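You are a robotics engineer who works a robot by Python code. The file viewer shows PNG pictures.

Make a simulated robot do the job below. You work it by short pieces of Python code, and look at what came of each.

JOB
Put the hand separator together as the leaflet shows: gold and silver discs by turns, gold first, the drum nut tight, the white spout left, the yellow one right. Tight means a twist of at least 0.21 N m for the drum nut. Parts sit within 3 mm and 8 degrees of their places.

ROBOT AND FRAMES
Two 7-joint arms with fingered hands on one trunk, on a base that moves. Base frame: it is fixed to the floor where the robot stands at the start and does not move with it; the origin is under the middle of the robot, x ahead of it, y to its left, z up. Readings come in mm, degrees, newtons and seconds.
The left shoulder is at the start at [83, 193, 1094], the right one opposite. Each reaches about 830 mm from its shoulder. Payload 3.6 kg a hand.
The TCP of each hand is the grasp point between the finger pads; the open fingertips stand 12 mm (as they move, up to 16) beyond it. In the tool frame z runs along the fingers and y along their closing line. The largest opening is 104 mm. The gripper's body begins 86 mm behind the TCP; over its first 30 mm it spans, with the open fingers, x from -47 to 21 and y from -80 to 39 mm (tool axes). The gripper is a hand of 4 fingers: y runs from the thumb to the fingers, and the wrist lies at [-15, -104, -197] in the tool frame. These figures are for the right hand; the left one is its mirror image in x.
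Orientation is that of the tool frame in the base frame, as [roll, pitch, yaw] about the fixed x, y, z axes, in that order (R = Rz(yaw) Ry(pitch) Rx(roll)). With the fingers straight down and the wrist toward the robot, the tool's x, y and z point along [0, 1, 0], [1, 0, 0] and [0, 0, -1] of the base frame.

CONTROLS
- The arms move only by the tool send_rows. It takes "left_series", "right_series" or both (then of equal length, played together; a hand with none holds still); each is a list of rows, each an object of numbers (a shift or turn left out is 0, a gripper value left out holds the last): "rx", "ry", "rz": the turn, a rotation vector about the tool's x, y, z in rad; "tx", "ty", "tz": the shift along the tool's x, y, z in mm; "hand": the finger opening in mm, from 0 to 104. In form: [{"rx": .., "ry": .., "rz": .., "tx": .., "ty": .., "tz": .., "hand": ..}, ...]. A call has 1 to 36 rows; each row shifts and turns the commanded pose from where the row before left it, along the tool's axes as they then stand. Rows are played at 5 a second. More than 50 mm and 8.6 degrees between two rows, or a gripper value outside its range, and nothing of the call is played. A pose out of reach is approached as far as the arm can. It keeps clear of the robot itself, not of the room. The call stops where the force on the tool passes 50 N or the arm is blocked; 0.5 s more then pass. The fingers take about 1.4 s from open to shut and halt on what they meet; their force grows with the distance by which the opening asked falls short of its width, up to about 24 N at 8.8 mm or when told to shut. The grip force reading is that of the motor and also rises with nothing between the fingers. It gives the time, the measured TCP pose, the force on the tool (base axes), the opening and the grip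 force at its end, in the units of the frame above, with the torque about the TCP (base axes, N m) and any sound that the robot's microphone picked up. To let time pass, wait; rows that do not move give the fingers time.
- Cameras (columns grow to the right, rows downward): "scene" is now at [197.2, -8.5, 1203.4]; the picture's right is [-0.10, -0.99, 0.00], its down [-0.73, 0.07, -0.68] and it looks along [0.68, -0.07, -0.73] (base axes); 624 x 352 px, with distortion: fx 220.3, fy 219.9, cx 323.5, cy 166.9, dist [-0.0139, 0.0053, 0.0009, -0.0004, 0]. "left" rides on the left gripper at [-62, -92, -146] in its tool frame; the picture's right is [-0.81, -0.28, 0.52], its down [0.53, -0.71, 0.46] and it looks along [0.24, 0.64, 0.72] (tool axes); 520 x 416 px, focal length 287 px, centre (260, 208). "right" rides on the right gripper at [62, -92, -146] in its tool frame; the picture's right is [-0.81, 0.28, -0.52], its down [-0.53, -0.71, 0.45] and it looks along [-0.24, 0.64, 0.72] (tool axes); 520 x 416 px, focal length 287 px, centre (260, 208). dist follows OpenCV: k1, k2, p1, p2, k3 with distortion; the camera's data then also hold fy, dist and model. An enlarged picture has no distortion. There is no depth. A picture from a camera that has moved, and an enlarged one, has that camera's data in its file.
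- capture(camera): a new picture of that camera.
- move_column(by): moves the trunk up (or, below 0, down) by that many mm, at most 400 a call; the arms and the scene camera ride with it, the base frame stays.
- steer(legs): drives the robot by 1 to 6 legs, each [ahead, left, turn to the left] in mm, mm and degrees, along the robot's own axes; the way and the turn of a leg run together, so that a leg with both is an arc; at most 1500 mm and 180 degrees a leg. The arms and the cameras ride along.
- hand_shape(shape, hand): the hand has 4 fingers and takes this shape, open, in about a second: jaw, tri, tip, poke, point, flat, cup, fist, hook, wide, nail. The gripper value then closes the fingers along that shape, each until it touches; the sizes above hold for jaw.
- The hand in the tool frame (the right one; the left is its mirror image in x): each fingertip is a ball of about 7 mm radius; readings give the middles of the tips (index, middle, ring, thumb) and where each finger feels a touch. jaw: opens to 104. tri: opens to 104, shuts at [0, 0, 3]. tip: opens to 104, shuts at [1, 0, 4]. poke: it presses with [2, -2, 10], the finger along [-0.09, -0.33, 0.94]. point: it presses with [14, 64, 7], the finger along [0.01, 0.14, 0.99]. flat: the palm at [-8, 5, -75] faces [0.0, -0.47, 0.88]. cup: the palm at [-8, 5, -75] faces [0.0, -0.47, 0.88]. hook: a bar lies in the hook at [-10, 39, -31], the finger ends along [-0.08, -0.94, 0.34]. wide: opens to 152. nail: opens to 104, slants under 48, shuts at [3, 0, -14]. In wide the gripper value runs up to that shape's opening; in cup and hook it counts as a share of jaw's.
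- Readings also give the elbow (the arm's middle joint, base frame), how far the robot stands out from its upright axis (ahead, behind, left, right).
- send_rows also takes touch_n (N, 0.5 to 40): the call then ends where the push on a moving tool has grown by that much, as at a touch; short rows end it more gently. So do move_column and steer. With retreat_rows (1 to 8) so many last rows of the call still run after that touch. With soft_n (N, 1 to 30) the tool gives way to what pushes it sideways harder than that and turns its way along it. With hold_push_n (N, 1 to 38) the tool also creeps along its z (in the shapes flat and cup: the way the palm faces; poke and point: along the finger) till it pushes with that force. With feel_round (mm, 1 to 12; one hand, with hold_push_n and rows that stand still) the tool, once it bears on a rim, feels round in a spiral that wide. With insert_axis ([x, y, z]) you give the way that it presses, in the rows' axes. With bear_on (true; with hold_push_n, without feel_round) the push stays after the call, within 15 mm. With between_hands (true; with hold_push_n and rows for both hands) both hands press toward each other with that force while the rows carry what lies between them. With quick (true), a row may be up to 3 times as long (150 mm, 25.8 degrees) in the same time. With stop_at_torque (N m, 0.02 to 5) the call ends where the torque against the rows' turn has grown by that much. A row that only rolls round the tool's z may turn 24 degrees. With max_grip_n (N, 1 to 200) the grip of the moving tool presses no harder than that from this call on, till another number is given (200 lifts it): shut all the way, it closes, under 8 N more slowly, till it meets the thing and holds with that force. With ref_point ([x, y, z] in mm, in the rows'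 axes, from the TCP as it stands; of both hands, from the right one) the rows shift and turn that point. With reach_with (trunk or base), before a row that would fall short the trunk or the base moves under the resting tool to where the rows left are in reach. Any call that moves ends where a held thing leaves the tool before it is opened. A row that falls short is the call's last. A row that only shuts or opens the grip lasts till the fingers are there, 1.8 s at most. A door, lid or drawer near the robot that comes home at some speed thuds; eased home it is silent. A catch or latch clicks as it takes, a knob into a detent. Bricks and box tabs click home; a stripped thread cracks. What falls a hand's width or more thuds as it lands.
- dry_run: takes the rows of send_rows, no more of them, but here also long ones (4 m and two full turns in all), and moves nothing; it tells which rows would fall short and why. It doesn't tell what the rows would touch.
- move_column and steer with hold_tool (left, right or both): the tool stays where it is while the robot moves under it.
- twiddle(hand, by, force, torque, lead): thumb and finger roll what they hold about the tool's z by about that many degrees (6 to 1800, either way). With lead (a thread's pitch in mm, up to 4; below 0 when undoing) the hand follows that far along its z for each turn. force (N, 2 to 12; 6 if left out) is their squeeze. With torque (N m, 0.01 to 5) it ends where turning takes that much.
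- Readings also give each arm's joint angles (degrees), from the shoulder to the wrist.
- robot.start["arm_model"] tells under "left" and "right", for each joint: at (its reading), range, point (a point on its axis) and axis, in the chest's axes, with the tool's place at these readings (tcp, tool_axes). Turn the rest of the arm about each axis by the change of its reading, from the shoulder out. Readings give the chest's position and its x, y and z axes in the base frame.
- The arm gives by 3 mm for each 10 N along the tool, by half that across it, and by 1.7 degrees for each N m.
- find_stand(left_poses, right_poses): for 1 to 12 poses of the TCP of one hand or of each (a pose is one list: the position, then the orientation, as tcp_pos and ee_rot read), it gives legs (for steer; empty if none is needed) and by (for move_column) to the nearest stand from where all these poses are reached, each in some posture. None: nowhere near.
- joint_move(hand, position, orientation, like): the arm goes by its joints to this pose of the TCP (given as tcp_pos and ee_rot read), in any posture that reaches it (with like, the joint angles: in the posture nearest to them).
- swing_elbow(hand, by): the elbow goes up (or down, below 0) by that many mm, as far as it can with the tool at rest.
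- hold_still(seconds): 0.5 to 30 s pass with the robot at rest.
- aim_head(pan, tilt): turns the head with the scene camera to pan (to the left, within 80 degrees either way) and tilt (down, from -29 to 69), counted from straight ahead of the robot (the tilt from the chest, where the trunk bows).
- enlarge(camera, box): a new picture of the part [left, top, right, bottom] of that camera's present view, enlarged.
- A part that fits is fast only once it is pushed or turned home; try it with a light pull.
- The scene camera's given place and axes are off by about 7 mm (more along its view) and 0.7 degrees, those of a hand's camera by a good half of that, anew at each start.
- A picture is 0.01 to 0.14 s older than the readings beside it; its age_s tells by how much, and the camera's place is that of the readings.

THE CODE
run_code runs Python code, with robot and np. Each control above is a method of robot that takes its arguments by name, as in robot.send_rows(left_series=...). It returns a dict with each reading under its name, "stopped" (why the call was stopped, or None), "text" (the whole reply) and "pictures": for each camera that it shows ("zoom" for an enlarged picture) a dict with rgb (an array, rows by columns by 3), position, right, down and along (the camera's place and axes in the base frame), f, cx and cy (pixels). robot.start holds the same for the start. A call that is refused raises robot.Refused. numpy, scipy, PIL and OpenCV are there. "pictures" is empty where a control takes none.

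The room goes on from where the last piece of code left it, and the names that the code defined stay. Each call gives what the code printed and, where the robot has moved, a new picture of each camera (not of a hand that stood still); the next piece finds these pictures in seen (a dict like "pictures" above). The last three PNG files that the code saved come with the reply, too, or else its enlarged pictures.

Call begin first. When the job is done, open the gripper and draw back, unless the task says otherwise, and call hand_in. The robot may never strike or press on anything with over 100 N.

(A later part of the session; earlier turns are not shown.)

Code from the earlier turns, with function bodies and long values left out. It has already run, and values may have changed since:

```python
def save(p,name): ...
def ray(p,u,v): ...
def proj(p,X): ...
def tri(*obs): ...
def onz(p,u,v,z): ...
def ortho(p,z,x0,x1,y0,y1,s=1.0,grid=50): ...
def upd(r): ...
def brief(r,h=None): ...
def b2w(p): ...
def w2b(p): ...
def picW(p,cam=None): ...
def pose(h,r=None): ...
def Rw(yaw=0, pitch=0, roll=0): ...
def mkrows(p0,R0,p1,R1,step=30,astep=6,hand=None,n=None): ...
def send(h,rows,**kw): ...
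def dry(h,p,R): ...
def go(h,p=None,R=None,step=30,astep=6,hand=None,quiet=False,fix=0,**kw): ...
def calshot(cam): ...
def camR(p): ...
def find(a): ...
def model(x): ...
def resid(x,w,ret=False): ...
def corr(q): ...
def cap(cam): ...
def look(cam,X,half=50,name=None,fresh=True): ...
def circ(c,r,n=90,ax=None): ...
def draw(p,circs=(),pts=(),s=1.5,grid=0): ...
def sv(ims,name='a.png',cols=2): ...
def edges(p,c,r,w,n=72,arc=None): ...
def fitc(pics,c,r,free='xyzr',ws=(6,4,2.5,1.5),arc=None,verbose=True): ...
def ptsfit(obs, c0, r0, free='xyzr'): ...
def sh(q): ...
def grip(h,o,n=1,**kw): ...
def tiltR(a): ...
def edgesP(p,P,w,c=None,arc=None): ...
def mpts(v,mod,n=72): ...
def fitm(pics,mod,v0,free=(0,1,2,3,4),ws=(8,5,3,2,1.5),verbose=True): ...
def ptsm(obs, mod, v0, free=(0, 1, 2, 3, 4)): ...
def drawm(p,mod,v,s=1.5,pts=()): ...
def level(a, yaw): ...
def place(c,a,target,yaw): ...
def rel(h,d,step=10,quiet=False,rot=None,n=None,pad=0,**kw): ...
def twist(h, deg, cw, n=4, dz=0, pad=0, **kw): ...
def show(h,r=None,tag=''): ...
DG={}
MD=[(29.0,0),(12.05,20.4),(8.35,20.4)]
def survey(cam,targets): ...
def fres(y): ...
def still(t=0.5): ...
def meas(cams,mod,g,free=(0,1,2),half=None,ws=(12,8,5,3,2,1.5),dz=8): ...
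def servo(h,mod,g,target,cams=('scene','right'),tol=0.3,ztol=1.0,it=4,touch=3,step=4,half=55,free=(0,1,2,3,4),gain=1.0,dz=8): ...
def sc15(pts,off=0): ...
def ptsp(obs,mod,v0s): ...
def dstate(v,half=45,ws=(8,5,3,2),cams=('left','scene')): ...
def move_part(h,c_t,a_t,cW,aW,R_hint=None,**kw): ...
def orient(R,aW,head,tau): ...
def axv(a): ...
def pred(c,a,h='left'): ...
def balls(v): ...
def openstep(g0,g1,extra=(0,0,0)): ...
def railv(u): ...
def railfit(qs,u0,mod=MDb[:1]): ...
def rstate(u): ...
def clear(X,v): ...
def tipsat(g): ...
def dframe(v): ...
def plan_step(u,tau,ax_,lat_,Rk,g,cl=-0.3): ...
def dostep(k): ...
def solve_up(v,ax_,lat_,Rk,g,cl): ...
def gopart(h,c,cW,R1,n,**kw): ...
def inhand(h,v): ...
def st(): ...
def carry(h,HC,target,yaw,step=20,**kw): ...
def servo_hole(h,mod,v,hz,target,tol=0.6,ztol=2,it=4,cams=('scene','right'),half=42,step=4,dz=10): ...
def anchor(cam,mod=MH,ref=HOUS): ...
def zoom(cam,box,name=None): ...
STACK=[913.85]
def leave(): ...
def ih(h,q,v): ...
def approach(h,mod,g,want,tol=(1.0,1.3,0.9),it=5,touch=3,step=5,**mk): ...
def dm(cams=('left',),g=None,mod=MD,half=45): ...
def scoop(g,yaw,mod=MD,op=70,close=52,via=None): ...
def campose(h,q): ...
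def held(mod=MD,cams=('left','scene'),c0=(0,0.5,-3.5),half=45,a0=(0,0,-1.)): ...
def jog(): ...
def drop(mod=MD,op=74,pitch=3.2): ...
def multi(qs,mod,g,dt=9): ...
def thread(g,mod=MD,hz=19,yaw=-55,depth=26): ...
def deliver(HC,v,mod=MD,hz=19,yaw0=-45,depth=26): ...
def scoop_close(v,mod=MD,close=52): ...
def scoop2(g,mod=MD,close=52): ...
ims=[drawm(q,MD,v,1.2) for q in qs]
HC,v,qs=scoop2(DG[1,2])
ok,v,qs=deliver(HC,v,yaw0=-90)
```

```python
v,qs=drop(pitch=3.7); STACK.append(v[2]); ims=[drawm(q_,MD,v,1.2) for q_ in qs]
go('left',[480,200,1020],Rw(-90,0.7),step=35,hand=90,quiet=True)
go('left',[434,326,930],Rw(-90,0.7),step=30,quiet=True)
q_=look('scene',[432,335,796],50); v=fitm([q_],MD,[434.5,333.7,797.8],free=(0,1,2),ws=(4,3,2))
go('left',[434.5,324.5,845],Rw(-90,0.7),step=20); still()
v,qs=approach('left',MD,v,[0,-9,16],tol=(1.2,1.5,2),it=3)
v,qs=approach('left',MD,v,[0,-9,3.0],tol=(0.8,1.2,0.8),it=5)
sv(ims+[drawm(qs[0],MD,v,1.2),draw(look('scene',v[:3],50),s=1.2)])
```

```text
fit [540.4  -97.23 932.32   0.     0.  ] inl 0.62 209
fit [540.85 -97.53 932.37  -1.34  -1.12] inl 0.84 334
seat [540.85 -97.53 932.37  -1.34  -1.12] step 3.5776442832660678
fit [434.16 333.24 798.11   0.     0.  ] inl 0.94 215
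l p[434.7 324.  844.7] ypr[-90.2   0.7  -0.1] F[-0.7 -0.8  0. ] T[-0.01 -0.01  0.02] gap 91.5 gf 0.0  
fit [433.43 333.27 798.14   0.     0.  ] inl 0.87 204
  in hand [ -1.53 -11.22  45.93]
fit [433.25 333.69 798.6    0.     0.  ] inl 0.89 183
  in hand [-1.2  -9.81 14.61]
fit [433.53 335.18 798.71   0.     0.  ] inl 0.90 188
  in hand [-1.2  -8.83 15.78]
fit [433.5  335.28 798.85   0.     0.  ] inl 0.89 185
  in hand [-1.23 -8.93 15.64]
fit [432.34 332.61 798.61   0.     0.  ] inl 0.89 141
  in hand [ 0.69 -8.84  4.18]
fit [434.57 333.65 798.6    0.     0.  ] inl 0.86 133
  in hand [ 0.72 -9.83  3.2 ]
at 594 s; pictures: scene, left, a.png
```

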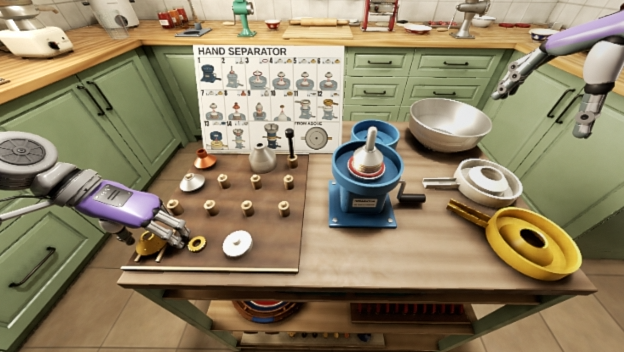

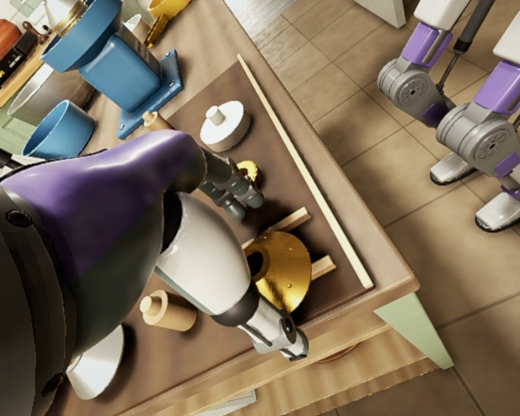

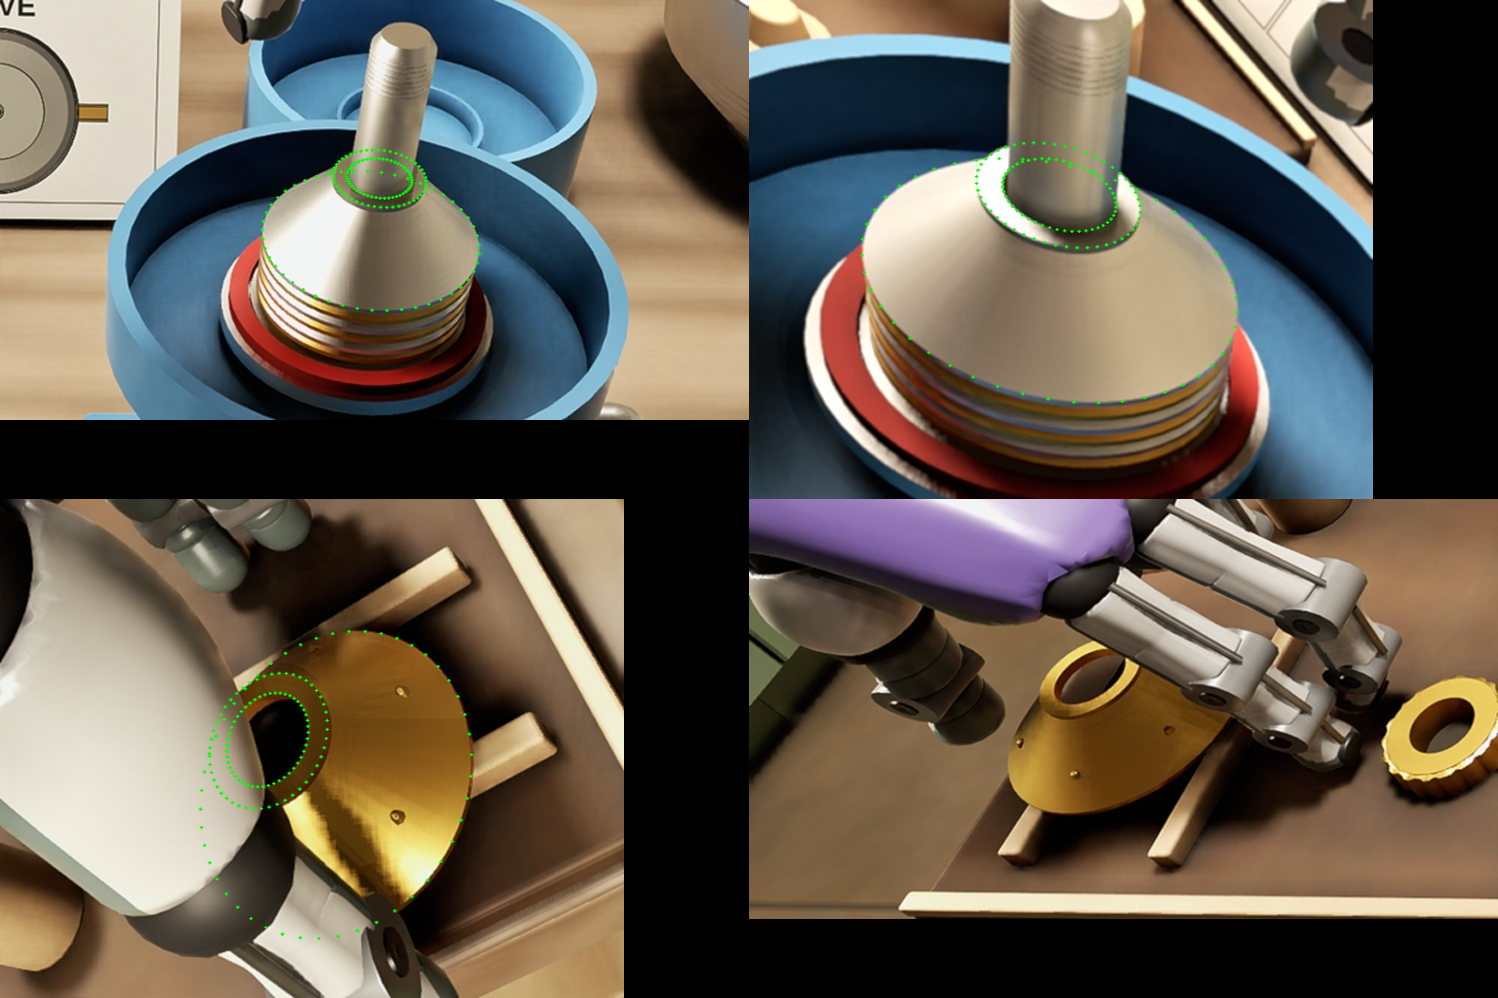

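```python
for o_ in(80,72,66,61): grip('left',o_,2,max_grip_n=1.5)
st()
v,qs=dm(('left','scene'),v+[0,-7,0,0,0])
r=rel('left',[0,0,-5],step=0.6,touch_n=2,pad=2); st()
v,qs=dm(('left','scene'),v)
sv([drawm(q_,MD,v) for q_ in qs])
```

```text
l p[432.2 325.  801.7] ypr[-90.    0.6   0. ] Fm[-0.1 -0.  -0.1] T[-0.02  0.02  0.03] gap 61.6 gf 0.1  
     [[-9.5, 37.8, 3.4], [9.4, 36.9, 4.4], [24.8, -7.0, -57.1], [0.3, -38.2, 2.7]] None
fit [434.88 326.44 798.01  -0.15  -0.52] inl 0.65 342
   held [ 0.99 -2.53  3.88] [-0.01  0.01 -1.  ]
l p[433.  324.7 799.7] ypr[-90.    0.6   0. ] F[-0.2 -0.4  0.5] T[-0.    0.02 -0.01] gap 62.0 gf 0.1 -x-- {'stopped': 'stopped in row 6 (left hand): the force on the tool changed by as much as was asked; the commanded pose now li'}
l p[433.  324.7 799.7] ypr[-90.    0.6   0. ] F[-0.2 -0.4  0.5] T[-0.    0.02 -0.01] gap 62.0 gf 0.1 -x-- {'stopped': 'stopped in row 6 (left hand): the force on the tool changed by as much as was asked; the commanded pose now li'}
     [[-8.7, 38.3, 4.3], [9.5, 37.7, 3.4], [25.1, -7.5, -54.1], [0.3, -38.2, 2.7]] [None, [12.8, 38.2, 12.7], None, None]
fit [434.1  325.74 798.3   -0.43  -0.6 ] inl 0.66 328
   held [ 0.8  -2.28  1.04] [-0.01  0.   -1.  ]
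at 601 s; pictures: scene, left, a.png
```

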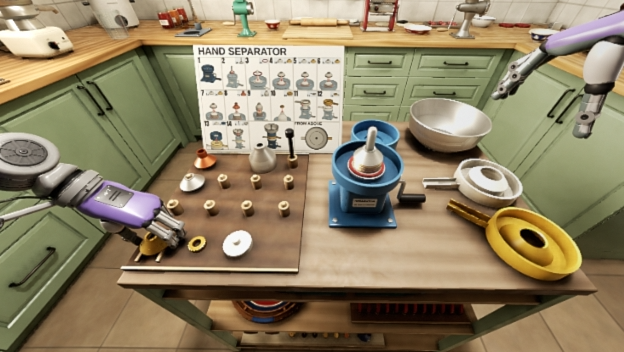

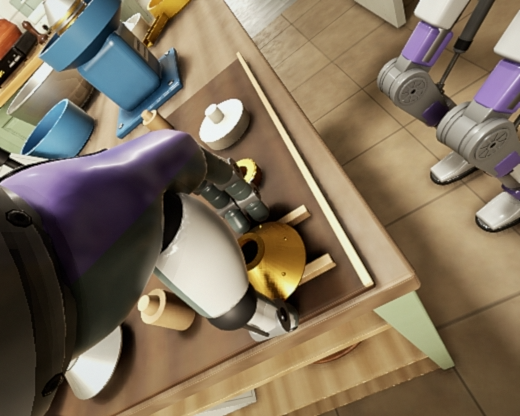

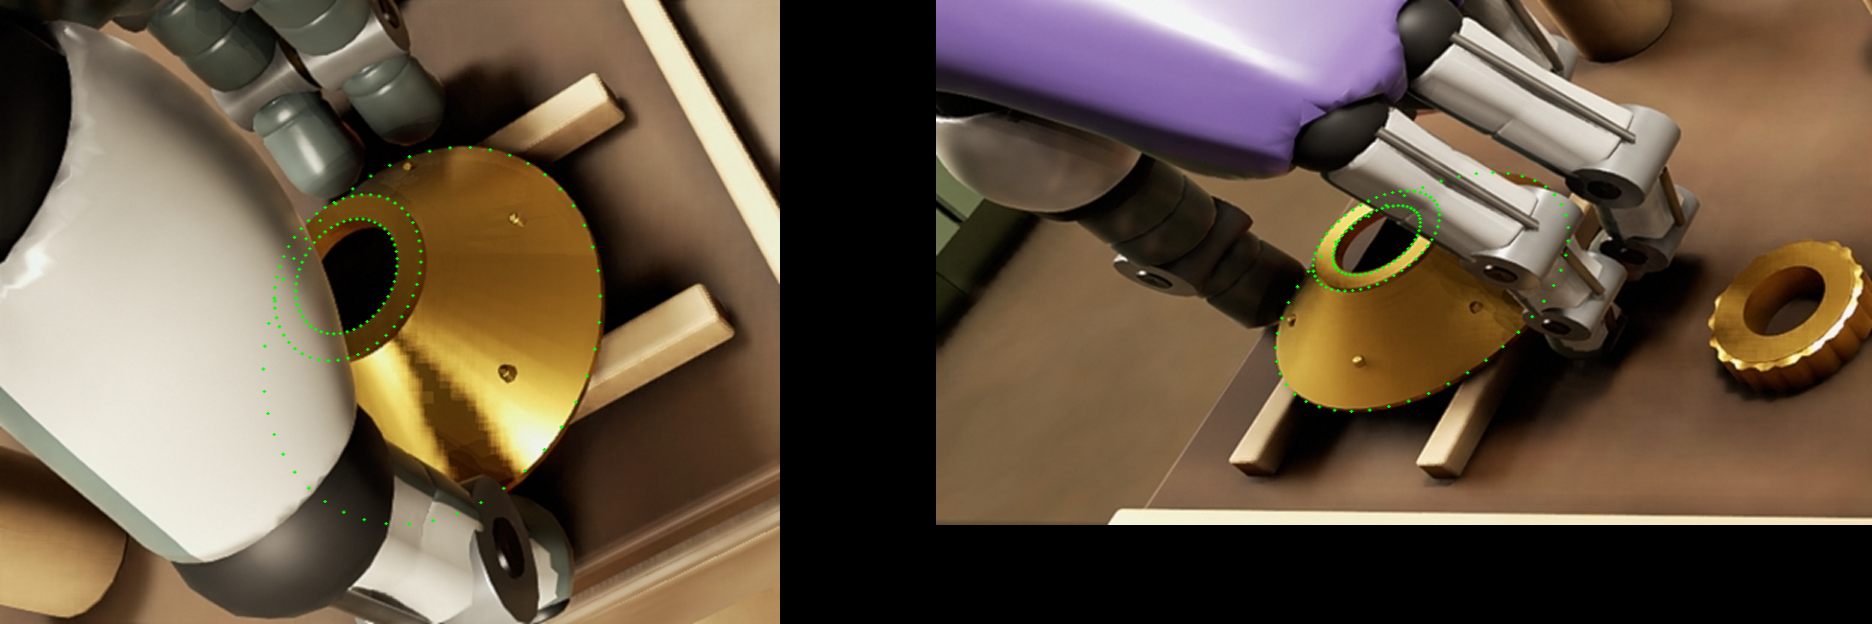

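```python
rel('left',[0.6,0,-0.6],step=0.5,pad=3)
grip('left',57,3,max_grip_n=1.5); st()
grip('left',53,5); st()
hc,v,qs=held(c0=(0,0.5,1))
rel('left',[0,0,4],step=1,pad=4,quiet=True); st()
hc,v,qs=held(c0=hc[0],a0=hc[1])
sv([drawm(q_,MD,v) for q_ in qs])
```

```text
l p[432.7 325.1 799.8] ypr[-90.    0.7   0. ] Fm[-0.   0.1  1.5] T[-0.02 -0.03  0.01] gap 62.0 gf 0.0 -x-- 
l p[432.6 325.  799.7] ypr[-90.    0.6   0. ] Fm[0.  0.  1.4] T[-0.06 -0.03 -0.02] gap 60.7 gf 1.3 -x-x 
     [[-7.8, 35.4, 4.3], [9.7, 36.5, 3.8], [24.8, -6.6, -58.1], [0.3, -37.6, 3.3]] [None, [13.4, 35.7, 11.9], None, [3.5, -39.7, 10.8]]
l p[432.6 325.1 799.7] ypr[-90.    0.6   0. ] Fm[-0.2  0.3  1.4] T[-0.04  0.02  0.  ] gap 60.7 gf 1.8 -x-x 
     [[-7.8, 35.4, 4.3], [9.7, 36.5, 3.8], [24.8, -6.6, -58.1], [0.3, -37.6, 3.3]] [None, [13.2, 35.6, 11.7], None, [4.5, -40.2, 11.3]]
   held [ 0.78 -0.99  0.87] [ 0.  0. -1.] W [434.09 325.98 797.94  -0.41   0.05] q 0.76
l p[434.2 325.2 800.2] ypr[-90.    0.6   0. ] F[-0.6  0.1  0.7] T[-0.04  0.   -0.01] gap 56.7 gf 0.8  {'stopped': 'stopped in row 3 (left hand): the held thing left the tool; the commanded pose is now the measured one'}
l p[434.2 325.2 800.2] ypr[-90.    0.6   0. ] F[-0.6  0.1  0.7] T[-0.04  0.   -0.01] gap 56.7 gf 0.8  {'stopped': 'stopped in row 3 (left hand): the held thing left the tool; the commanded pose is now the measured one'}
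     [[-7.7, 34.3, 4.0], [8.3, 34.7, 4.6], [24.8, -6.6, -58.1], [0.4, -36.7, 2.8]] None
   held [-0.01 -0.16  1.46] [-0.01 -0.   -1.  ] W [433.88 323.93 798.03  -0.71  -0.55] q 0.71
at 606 s; pictures: scene, left, a.png
```

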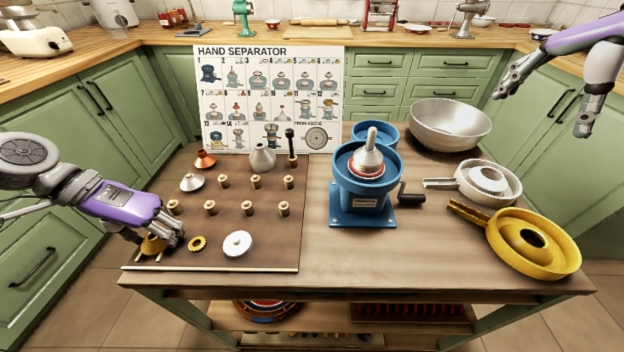

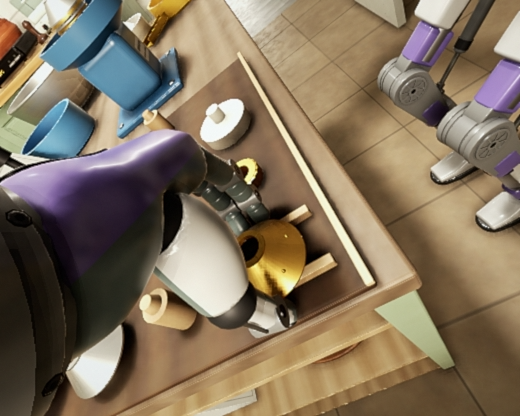

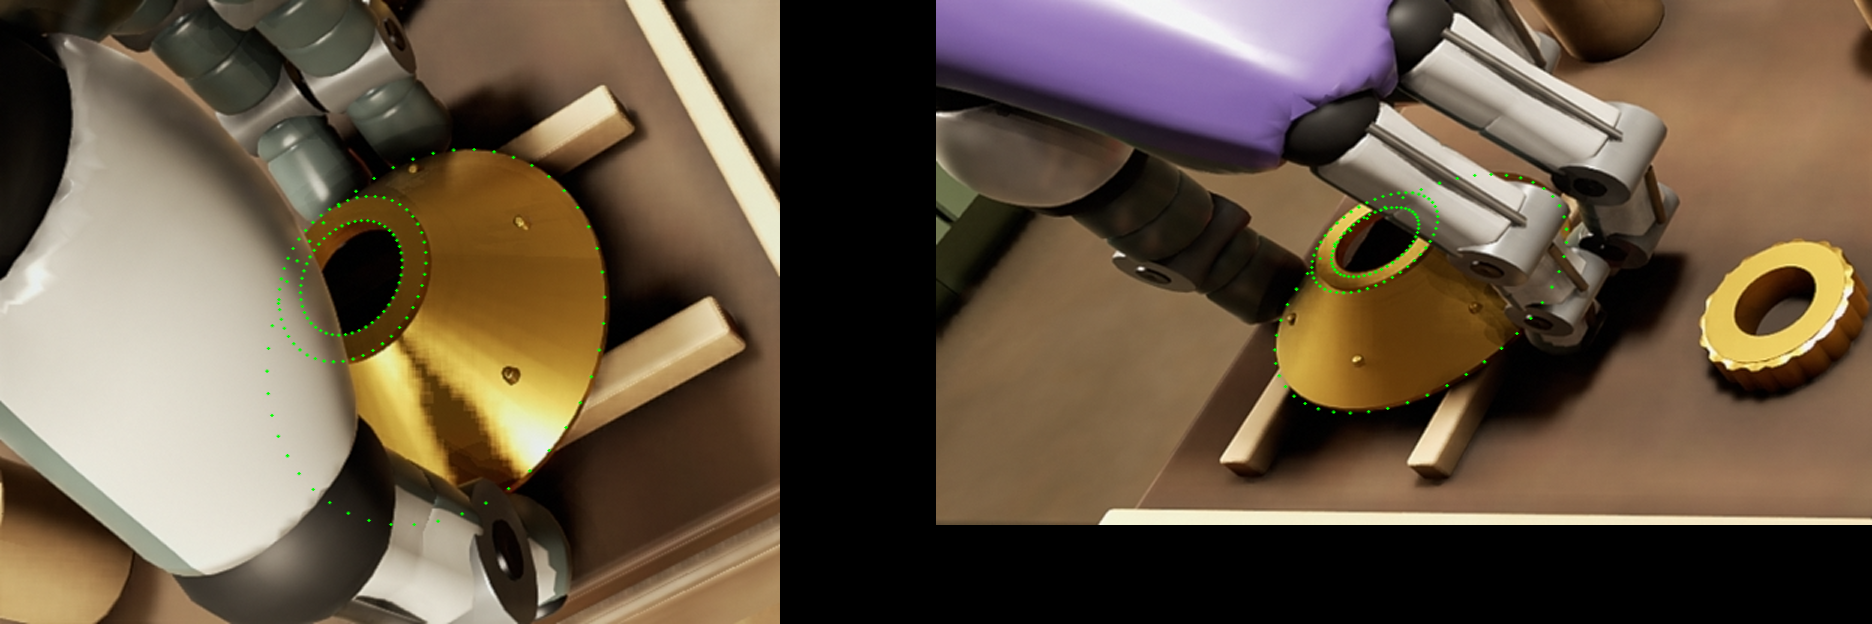

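```python
grip('left',52,5,max_grip_n=1.5); st()
hc,v,qs=held(c0=(0,0.5,1))
rel('left',[0,0,4],step=1,pad=4,quiet=True); st()
hc,v,qs=held(c0=hc[0],a0=hc[1])
sv([drawm(q_,MD,v) for q_ in qs])
```

```text
l p[434.1 325.3 800.2] ypr[-90.    0.6   0. ] Fm[ 0.  -0.   0.1] T[ 0.02  0.01 -0.01] gap 54.6 gf 1.7 -x-x 
     [[-7.8, 34.5, 4.6], [9.5, 34.5, 4.6], [24.8, -6.6, -58.1], [0.0, -35.4, 2.8]] [None, [8.2, 28.5, 3.6], None, [1.1, -28.4, 3.1]]
   held [ 0.08 -0.45  1.31] [-0.01 -0.   -1.  ] W [433.91 324.13 798.17  -0.69  -0.72] q 0.72
l p[433.9 325.3 804.6] ypr[-90.    0.6   0. ] Fm[ 0.1 -0.2  0.1] T[ 0.    0.01 -0.01] gap 54.6 gf 1.5 -x-x 
     [[-7.8, 34.5, 4.6], [9.5, 34.5, 4.6], [24.8, -6.6, -58.1], [0.0, -35.4, 2.8]] [None, [7.7, 28.2, 2.8], None, [0.4, -29.2, 2.8]]
   held [0.33 0.29 2.7 ] [ 0. -0. -1.] W [433.96 323.67 802.11  -0.57   0.26] q 0.74
at 609 s; pictures: scene, left, a.png
```

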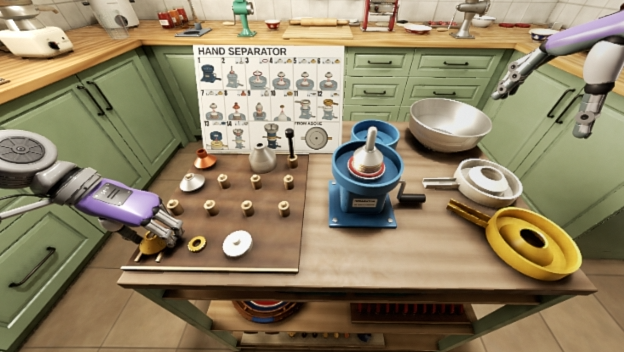

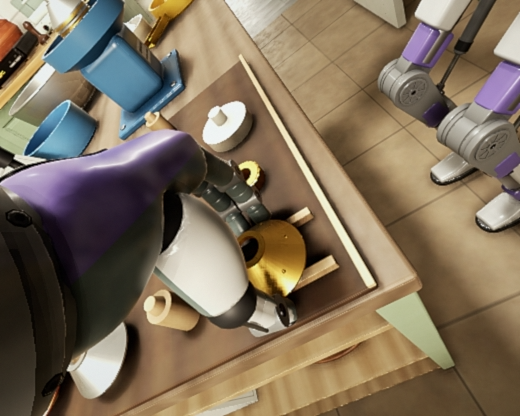

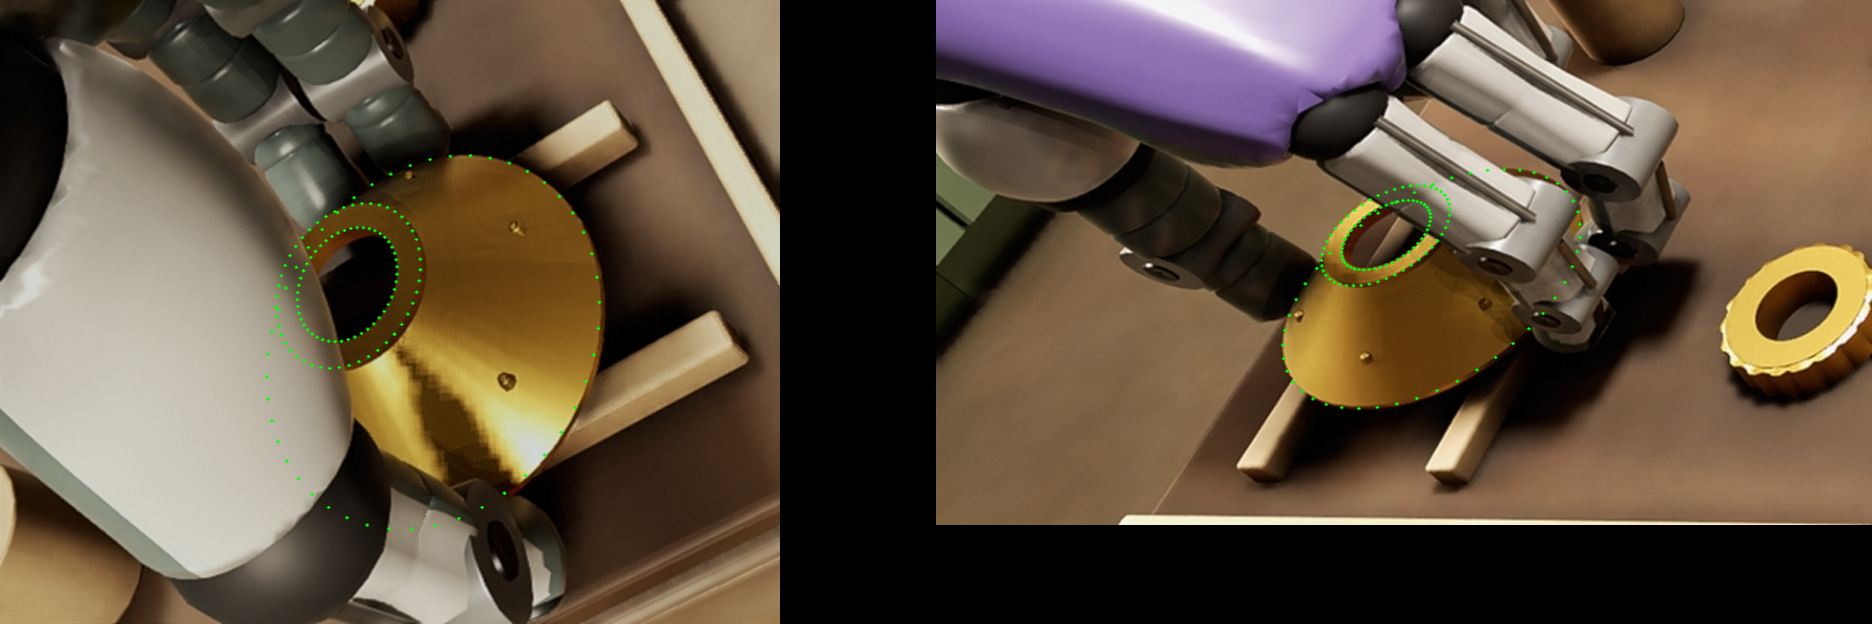

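```python
for k in range(3):
    send('left',[dict(tx=0.0)]*13); st(); hc,v,qs=held(c0=hc[0],a0=hc[1])
sv([drawm(q_,MD,v) for q_ in qs])
```

```text
l p[433.9 325.2 804.5] ypr[-90.    0.6   0. ] Fm[ 0.1  0.1 -0. ] T[ 0.02  0.   -0.03] gap 54.6 gf 1.6 -x-x 
     [[-7.8, 34.5, 4.6], [9.5, 34.5, 4.6], [24.8, -6.6, -58.1], [0.0, -35.4, 2.8]] [None, [8.0, 28.0, 4.4], None, [0.4, -28.9, 3.0]]
   held [0.32 0.31 2.73] [ 0.01  0.   -1.  ] W [433.93 323.64 802.08  -0.55   0.32] q 0.75
l p[433.9 325.2 804.5] ypr[-90.    0.6   0. ] Fm[-0.1 -0.  -0. ] T[-0.01  0.   -0.01] gap 54.6 gf 1.9 -x-x 
     [[-7.8, 34.5, 4.6], [9.5, 34.5, 4.6], [24.8, -6.6, -58.1], [0.0, -35.4, 2.8]] [None, [9.2, 27.9, 4.2], None, [1.0, -29.0, 3.3]]
   held [0.34 0.32 2.72] [ 0. -0. -1.] W [433.96 323.63 802.09  -0.57   0.24] q 0.74
l p[433.9 325.2 804.5] ypr[-90.    0.6   0. ] Fm[-0.  -0.1  0. ] T[ 0.   -0.03  0.  ] gap 54.6 gf 1.6 -x-x 
     [[-7.8, 34.5, 4.6], [9.5, 34.5, 4.6], [24.8, -6.6, -58.1], [0.0, -35.4, 2.8]] [None, [8.1, 27.0, 3.9], None, [1.3, -29.7, 2.8]]
   held [0.32 0.3  2.71] [ 0. -0. -1.] W [433.94 323.65 802.11  -0.59   0.27] q 0.72
at 617 s; pictures: scene, a.png
```

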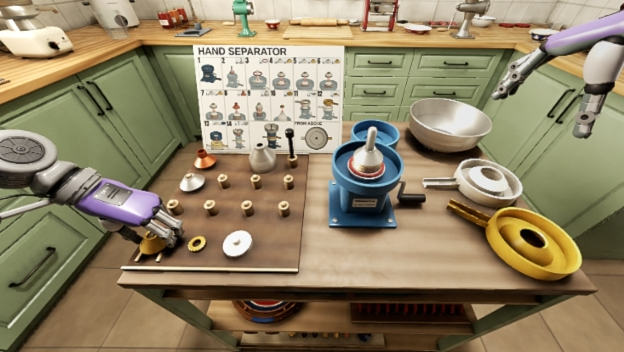

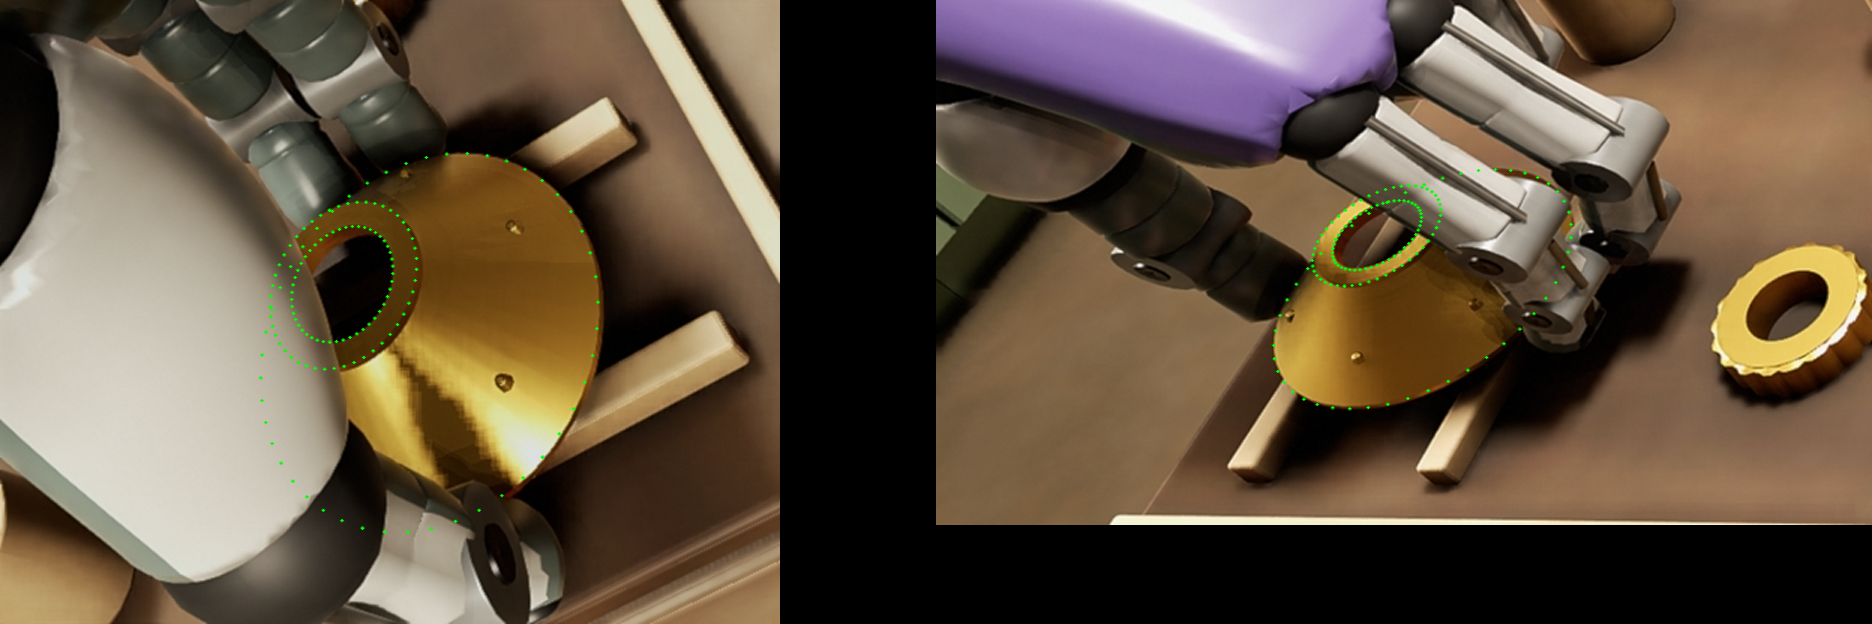

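```python
rel('left',[0,0,12],step=3,quiet=True); jog(); st(); HC,v,qs=held(c0=hc[0],a0=hc[1])
if abs(HC[0][2]-2.7)<1.6 and abs(HC[1][2])>0.995:
    rel('left',[10,-30,22],step=7,quiet=True); rel('left',[40,-90,0],step=12,quiet=True); st()
    v=pred(*HC)
    ok,v,qs=deliver(HC,v,yaw0=-85); st()
sv([draw(q_,s=1.2) for q_ in qs])
```

```text
l p[433.7 325.9 815.1] ypr[-90.    0.6   0. ] Fm[0.1 0.3 0. ] T[-0.05  0.01  0.  ] gap 54.6 gf 1.4 -x-x 
     [[-7.8, 34.5, 4.6], [9.5, 34.5, 4.6], [24.8, -6.6, -58.1], [0.0, -35.4, 2.8]] [None, [8.5, 28.0, 4.4], None, [1.3, -29.2, 2.9]]
   held [0.45 1.26 4.16] [ 0.01  0.01 -1.  ] W [433.65 324.   810.77   0.31   0.73] q 0.71
l p[482.7 204.2 837.8] ypr[-90.    0.6   0. ] F[-0.4 -0.3 -0.1] T[0.02 0.02 0.01] gap 54.6 gf 1.5 -x-x 
     [[-7.8, 34.5, 4.6], [9.5, 34.5, 4.6], [24.8, -6.6, -58.1], [0.0, -35.4, 2.8]] [None, [7.2, 27.0, 4.1], None, [1.5, -29.4, 2.8]]
anchor scene [-0.19 -0.1   0.  ] q 0.99
anchor right [-0.79 -0.8   0.  ] q 0.88
multi [ 542.78  -95.44 1016.59    0.12   -0.52] q 0.79
fit [ 542.73  -95.42 1016.6     0.12   -0.42] inl 0.69 322
   off [ 0.72  1.88 35.08]
fit [539.14 -97.89 982.8    0.37  -0.38] inl 0.77 398
   off [-2.85 -0.68  1.28]
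fit [541.27 -96.77 983.77   0.32  -0.11] inl 0.78 396
   off [-0.63  0.47  2.25]
fit [542.88 -96.71 982.47   0.31  -0.14] inl 0.75 398
   off [0.97 0.53 0.95]
fit [541.93 -97.77 982.43   0.41  -0.46] inl 0.76 395
   off [-0.09 -0.56  0.91]
l p[542.2 -97.8 957.6] ypr[-55.    0.4   0.4] F[-0.8 -0.2 -0.3] T[-0.   -0.01  0.02] gap 54.6 gf 1.8 -x-x 
     [[-7.8, 34.5, 4.6], [9.5, 34.5, 4.6], [24.8, -6.6, -58.1], [0.0, -35.4, 2.8]] [None, [7.8, 27.2, 3.7], None, [1.2, -28.5, 2.6]]
at 640 s; pictures: scene, left, a.png
```

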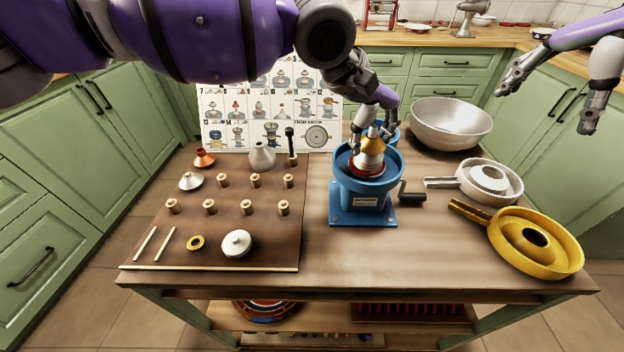

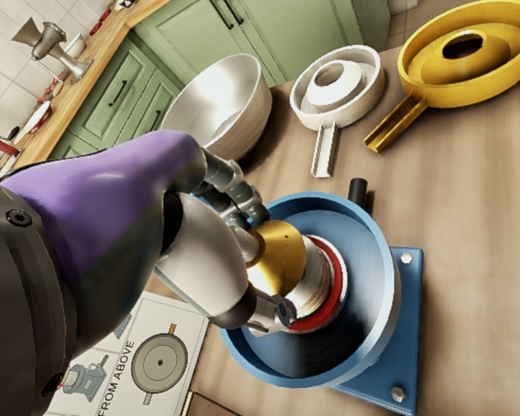

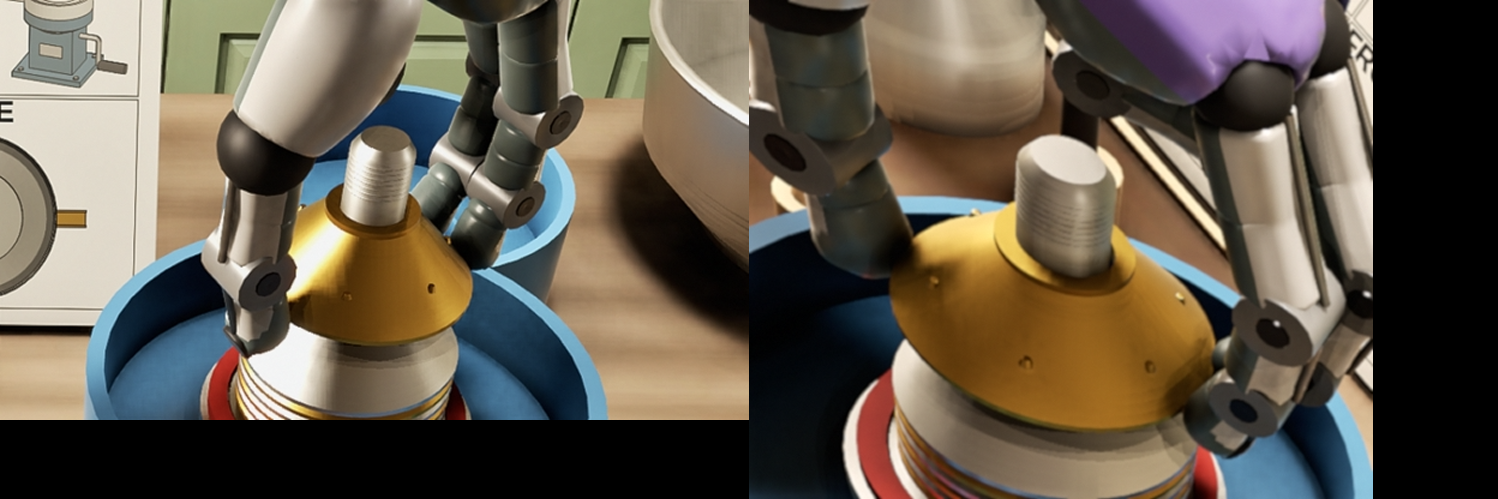

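```python
v,qs=drop(pitch=3.7); STACK.append(v[2]); ims=[drawm(q_,MD,v,1.2) for q_ in qs]
go('left',[550,150,1020],Rw(-50,0.7),step=35,hand=70,quiet=True)
go('left',[594,321,940],Rw(-50,0.7),step=35,quiet=True)
go('left',[594,321,860],Rw(-50,0.7),step=14,touch_n=3)
HC,v,qs=scoop2(DG[1,0])
sv(ims+[drawm(q_,MD,v,1.2) for q_ in qs])
```

```text
fit [540.76 -97.24 935.82   0.     0.  ] inl 0.69 206
fit [541.07 -97.36 935.98  -0.38  -1.01] inl 0.87 330
seat [541.07 -97.36 935.98  -0.38  -1.01] step 3.6100941558656814
l p[595.9 320.6 859.9] ypr[-49.6   0.3   0.4] F[ 1.1 -0.   0. ] T[-0.   -0.01  0.  ] gap 72.1 gf 0.1  
fit [593.32 321.45 802.13   0.     0.  ] inl 0.93 211
  in hand [-1.21 -2.47 57.39]
fit [593.89 322.7  801.45   0.     0.  ] inl 0.90 193
  in hand [-1.35  1.49 13.99]
fit [593.83 322.71 801.57   0.     0.  ] inl 0.93 197
  in hand [-1.39  1.44 13.87]
fit [593.27 321.82 802.29   0.     0.  ] inl 0.93 135
  in hand [0.86 0.56 0.97]
fit [593.21 321.79 802.32   0.     0.  ] inl 0.90 134
  in hand [0.75 0.69 1.05]
fit [594.   321.16 801.5    0.     0.  ] inl 0.91 136
  low [-0.66  1.5  -0.51]
fit [592.39 321.46 801.63   0.     0.  ] inl 0.93 135
  low [ 0.06  0.91 -1.31]
l p[592.7 321.3 800.3] ypr[-49.5   0.3   0.4] Fm[ 0.   0.2 -0.2] T[0.02 0.01 0.04] gap 53.2 gf 1.4 xx-x 
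     [[-8.7, 33.1, 4.2], [8.6, 33.4, 4.2], [24.9, -6.5, -58.9], [0.5, -35.5, 2.1]] [[-7.7, 28.1, 1.3], [8.1, 27.9, 1.0], None, [-1.5, -28.9, 0.4]]
   waited 5 [2.0, 1.4, 2.0] 52.9
   held [ 0.27 -0.33 -2.38] [ 0.01  0.01 -1.  ] W [593.11 322.47 805.65   0.01   0.48] q 0.88
l p[592.1 322.5 814. ] ypr[-49.5   0.3   0.4] Fm[0.1 0.1 0. ] T[0. 0. 0.] gap 53.1 gf 1.3 xx-x 
     [[-8.7, 33.1, 4.2], [8.6, 33.4, 4.2], [24.9, -6.5, -58.9], [0.5, -35.5, 2.1]] [[-8.2, 27.5, 0.5], [8.0, 27.6, 0.6], None, [-0.7, -28.7, -0.3]]
   held [ 0.35  0.01 -1.81] [ 0.01  0.01 -1.  ] W [592.73 322.48 813.4    0.18   0.72] q 0.65
at 686 s; pictures: scene, left, a.png
```

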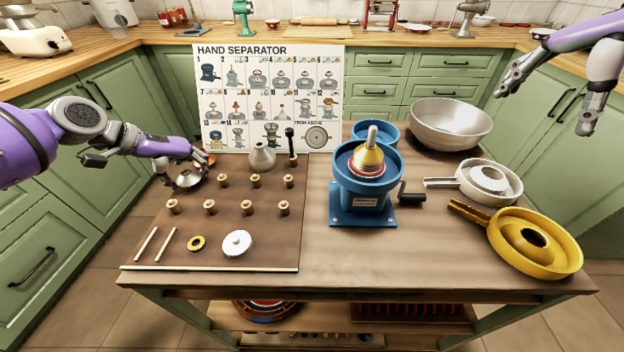

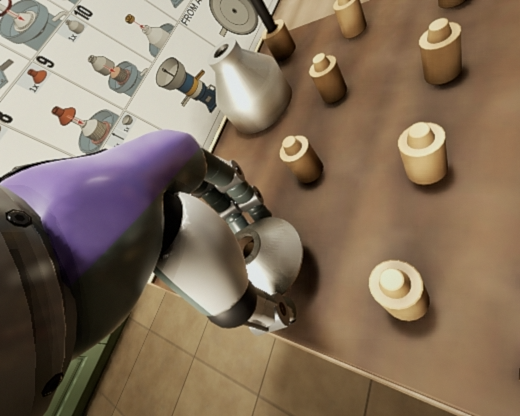

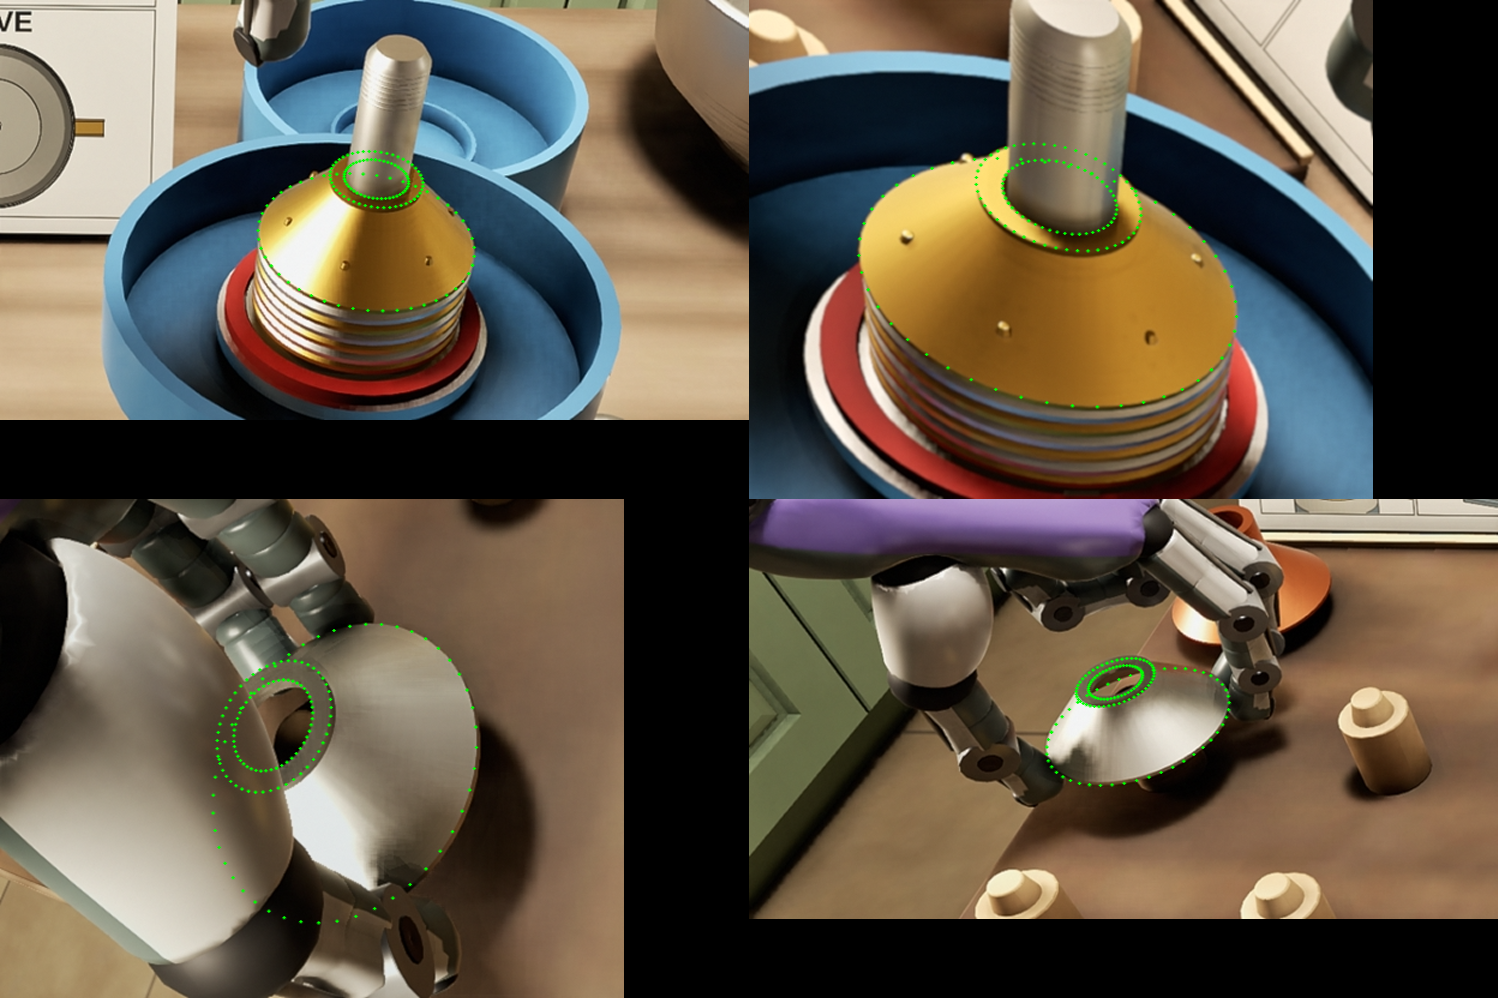

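```python
rel('left',[0,0,32],step=6); rel('left',[-40,-60,10],step=10); v=pred(*HC); ok,v,qs=deliver(HC,v,yaw0=-50)
print(ok,v); show('left')
```

```text
l p[591.5 322.8 845. ] ypr[-49.5   0.3   0.4] F[ 0.9 -0.4 -0.8] T[ 0.02 -0.01 -0.03] gap 53.1 gf 1.8 xx-x 
l p[549.3 261.8 853.9] ypr[-49.5   0.3   0.4] F[-0.1  0.8  0.7] T[-0.02 -0.01 -0.01] gap 53.1 gf 1.3 xx-x 
l p[ 540.5  108.9 1015.5] ypr[-51.3   1.    0.8] F[ 0.7 -0.   0. ] T[-0.03  0.03  0.  ] gap 51.0 gf 0.0  {'stopped': 'stopped in row 6 (left hand): the held thing left the tool; the commanded pose is now the measured one', 'heard': 'thud'}
anchor scene [-0.17 -0.05  0.  ] q 0.99
anchor right [-0.79 -0.93  0.  ] q 0.88
multi [ 560.25  112.78 1005.38  -10.6    11.2 ] q 0.69
multi [ 543.73  -95.65 1004.53   -2.58   -8.56] q 0.71
fit [ 544.36  -95.06 1004.3    -2.98   -7.68] inl 0.51 175
   off [-0.05  3.27 22.58]
fit [542.43 -96.51 979.88  -2.36  -8.48] inl 0.55 195
   off [-2.24  1.61 -1.86]
fit [542.28 -98.58 981.49  -2.87  -7.55] inl 0.57 197
   off [-2.08 -0.29 -0.22]
fit [545.18 -97.54 980.53  -2.27  -6.75] inl 0.57 199
   off [ 1.08  0.55 -1.14]
fit [543.33 -98.71 981.24  -3.11  -6.85] inl 0.59 204
   off [-0.8  -0.34 -0.44]
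fit [543.45 -98.5  980.94  -3.05  -6.41] inl 0.62 208
   off [-0.54 -0.15 -0.73]
True [543.45 -98.5  980.94  -3.05  -6.41]
l p[ 525.4 -106.1  963.6] ypr[-55.   -0.2  16.2] F[ 0.2  0.3 -0.3] T[-0.03  0.01  0.  ] gap 51.0 gf 0.0
at 717 s; pictures: scene, left, 1575_zoom.png, 1578_zoom.png, 1580_zoom.png
```

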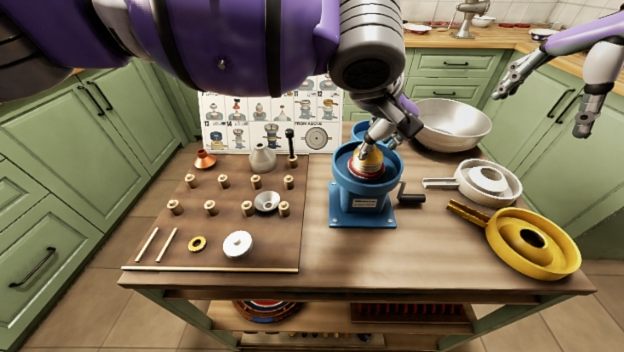

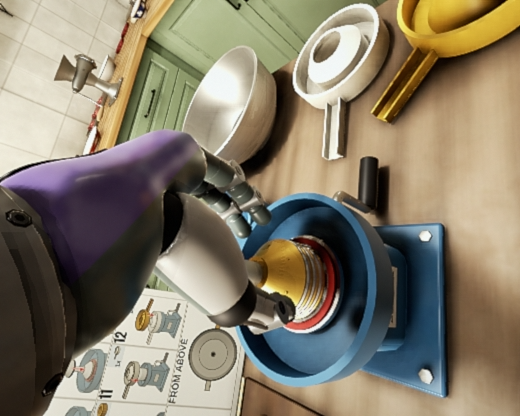

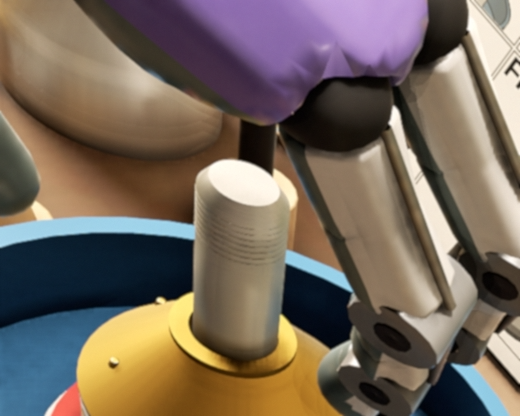

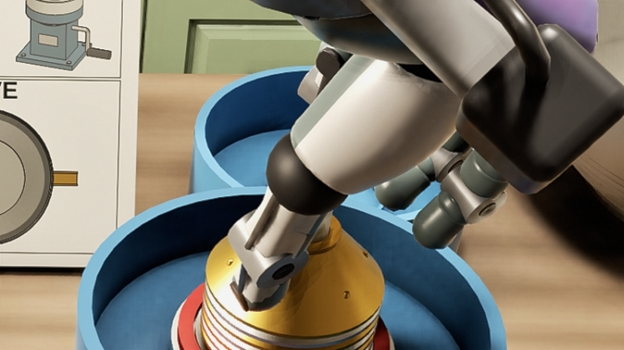

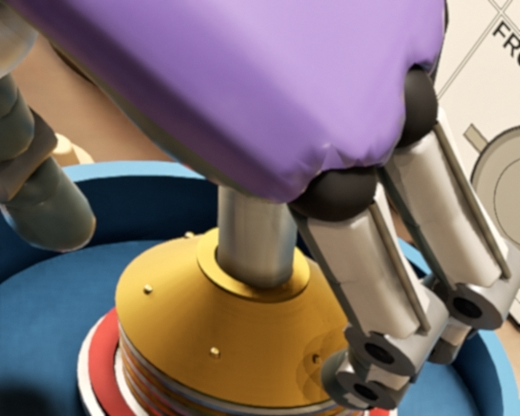

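```python
rel('left',[0,0,60],step=10)
go('left',[500,40,1040],Rw(-50),step=25,hand=70)
X=np.array([520,115,800.])
a=look('scene',X,60,'a.png'); 
show('left')
```

```text
l p[ 525.1 -106.1 1023.6] ypr[-55.   -0.2  16.2] F[-0.5  0.3  0.4] T[ 0.   -0.02  0.02] gap 51.0 gf 0.0  
l p[ 498.3   39.9 1039.9] ypr[-49.9  -0.    0.2] F[-0.5 -0.6 -0.5] T[-0.01 -0.02  0.  ] gap 71.9 gf 0.0  
l p[ 498.3   39.9 1039.9] ypr[-49.9  -0.    0.2] F[-0.5 -0.6 -0.5] T[-0.01 -0.02  0.  ] gap 71.9 gf 0.0
at 720 s; pictures: scene, left, a.png
```

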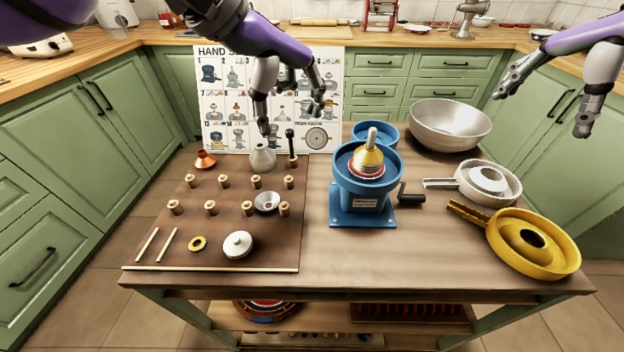

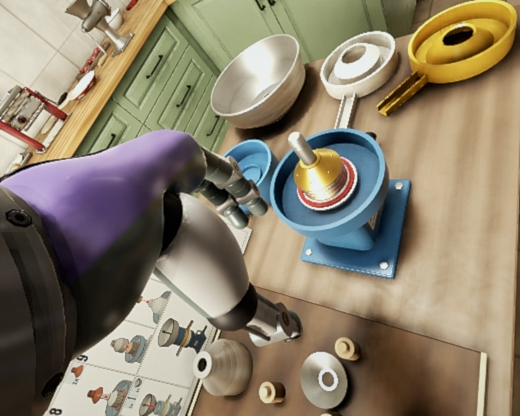

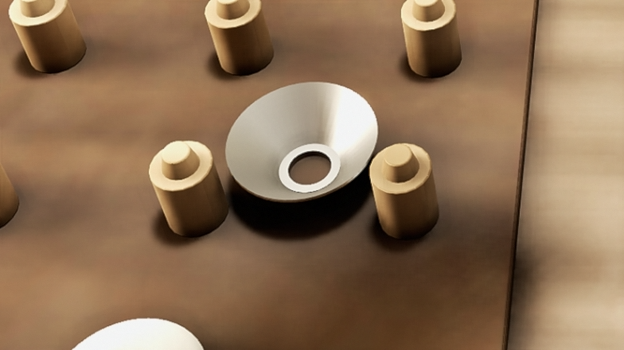

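```python
am=robot.start['arm_model']
MDU=[(29.0,0),(12.05,-19.7),(8.35,-19.7)]
g=onz(look('scene',[530,118,800],60),301,142,809)
print(g)
qs=[look('scene',g,50),look('left',g,50)]
v=fitm(qs,MDU,g,free=(0,1,2),ws=(14,9,5,3,2))
VU=v.copy()
sv([drawm(q,MDU,v,1.3) for q in qs])
```

```text
[538.3  122.81 809.  ]
fit [535.02 120.74 803.86   0.     0.  ] inl 0.66 290
at 720 s; pictures: a.png
```

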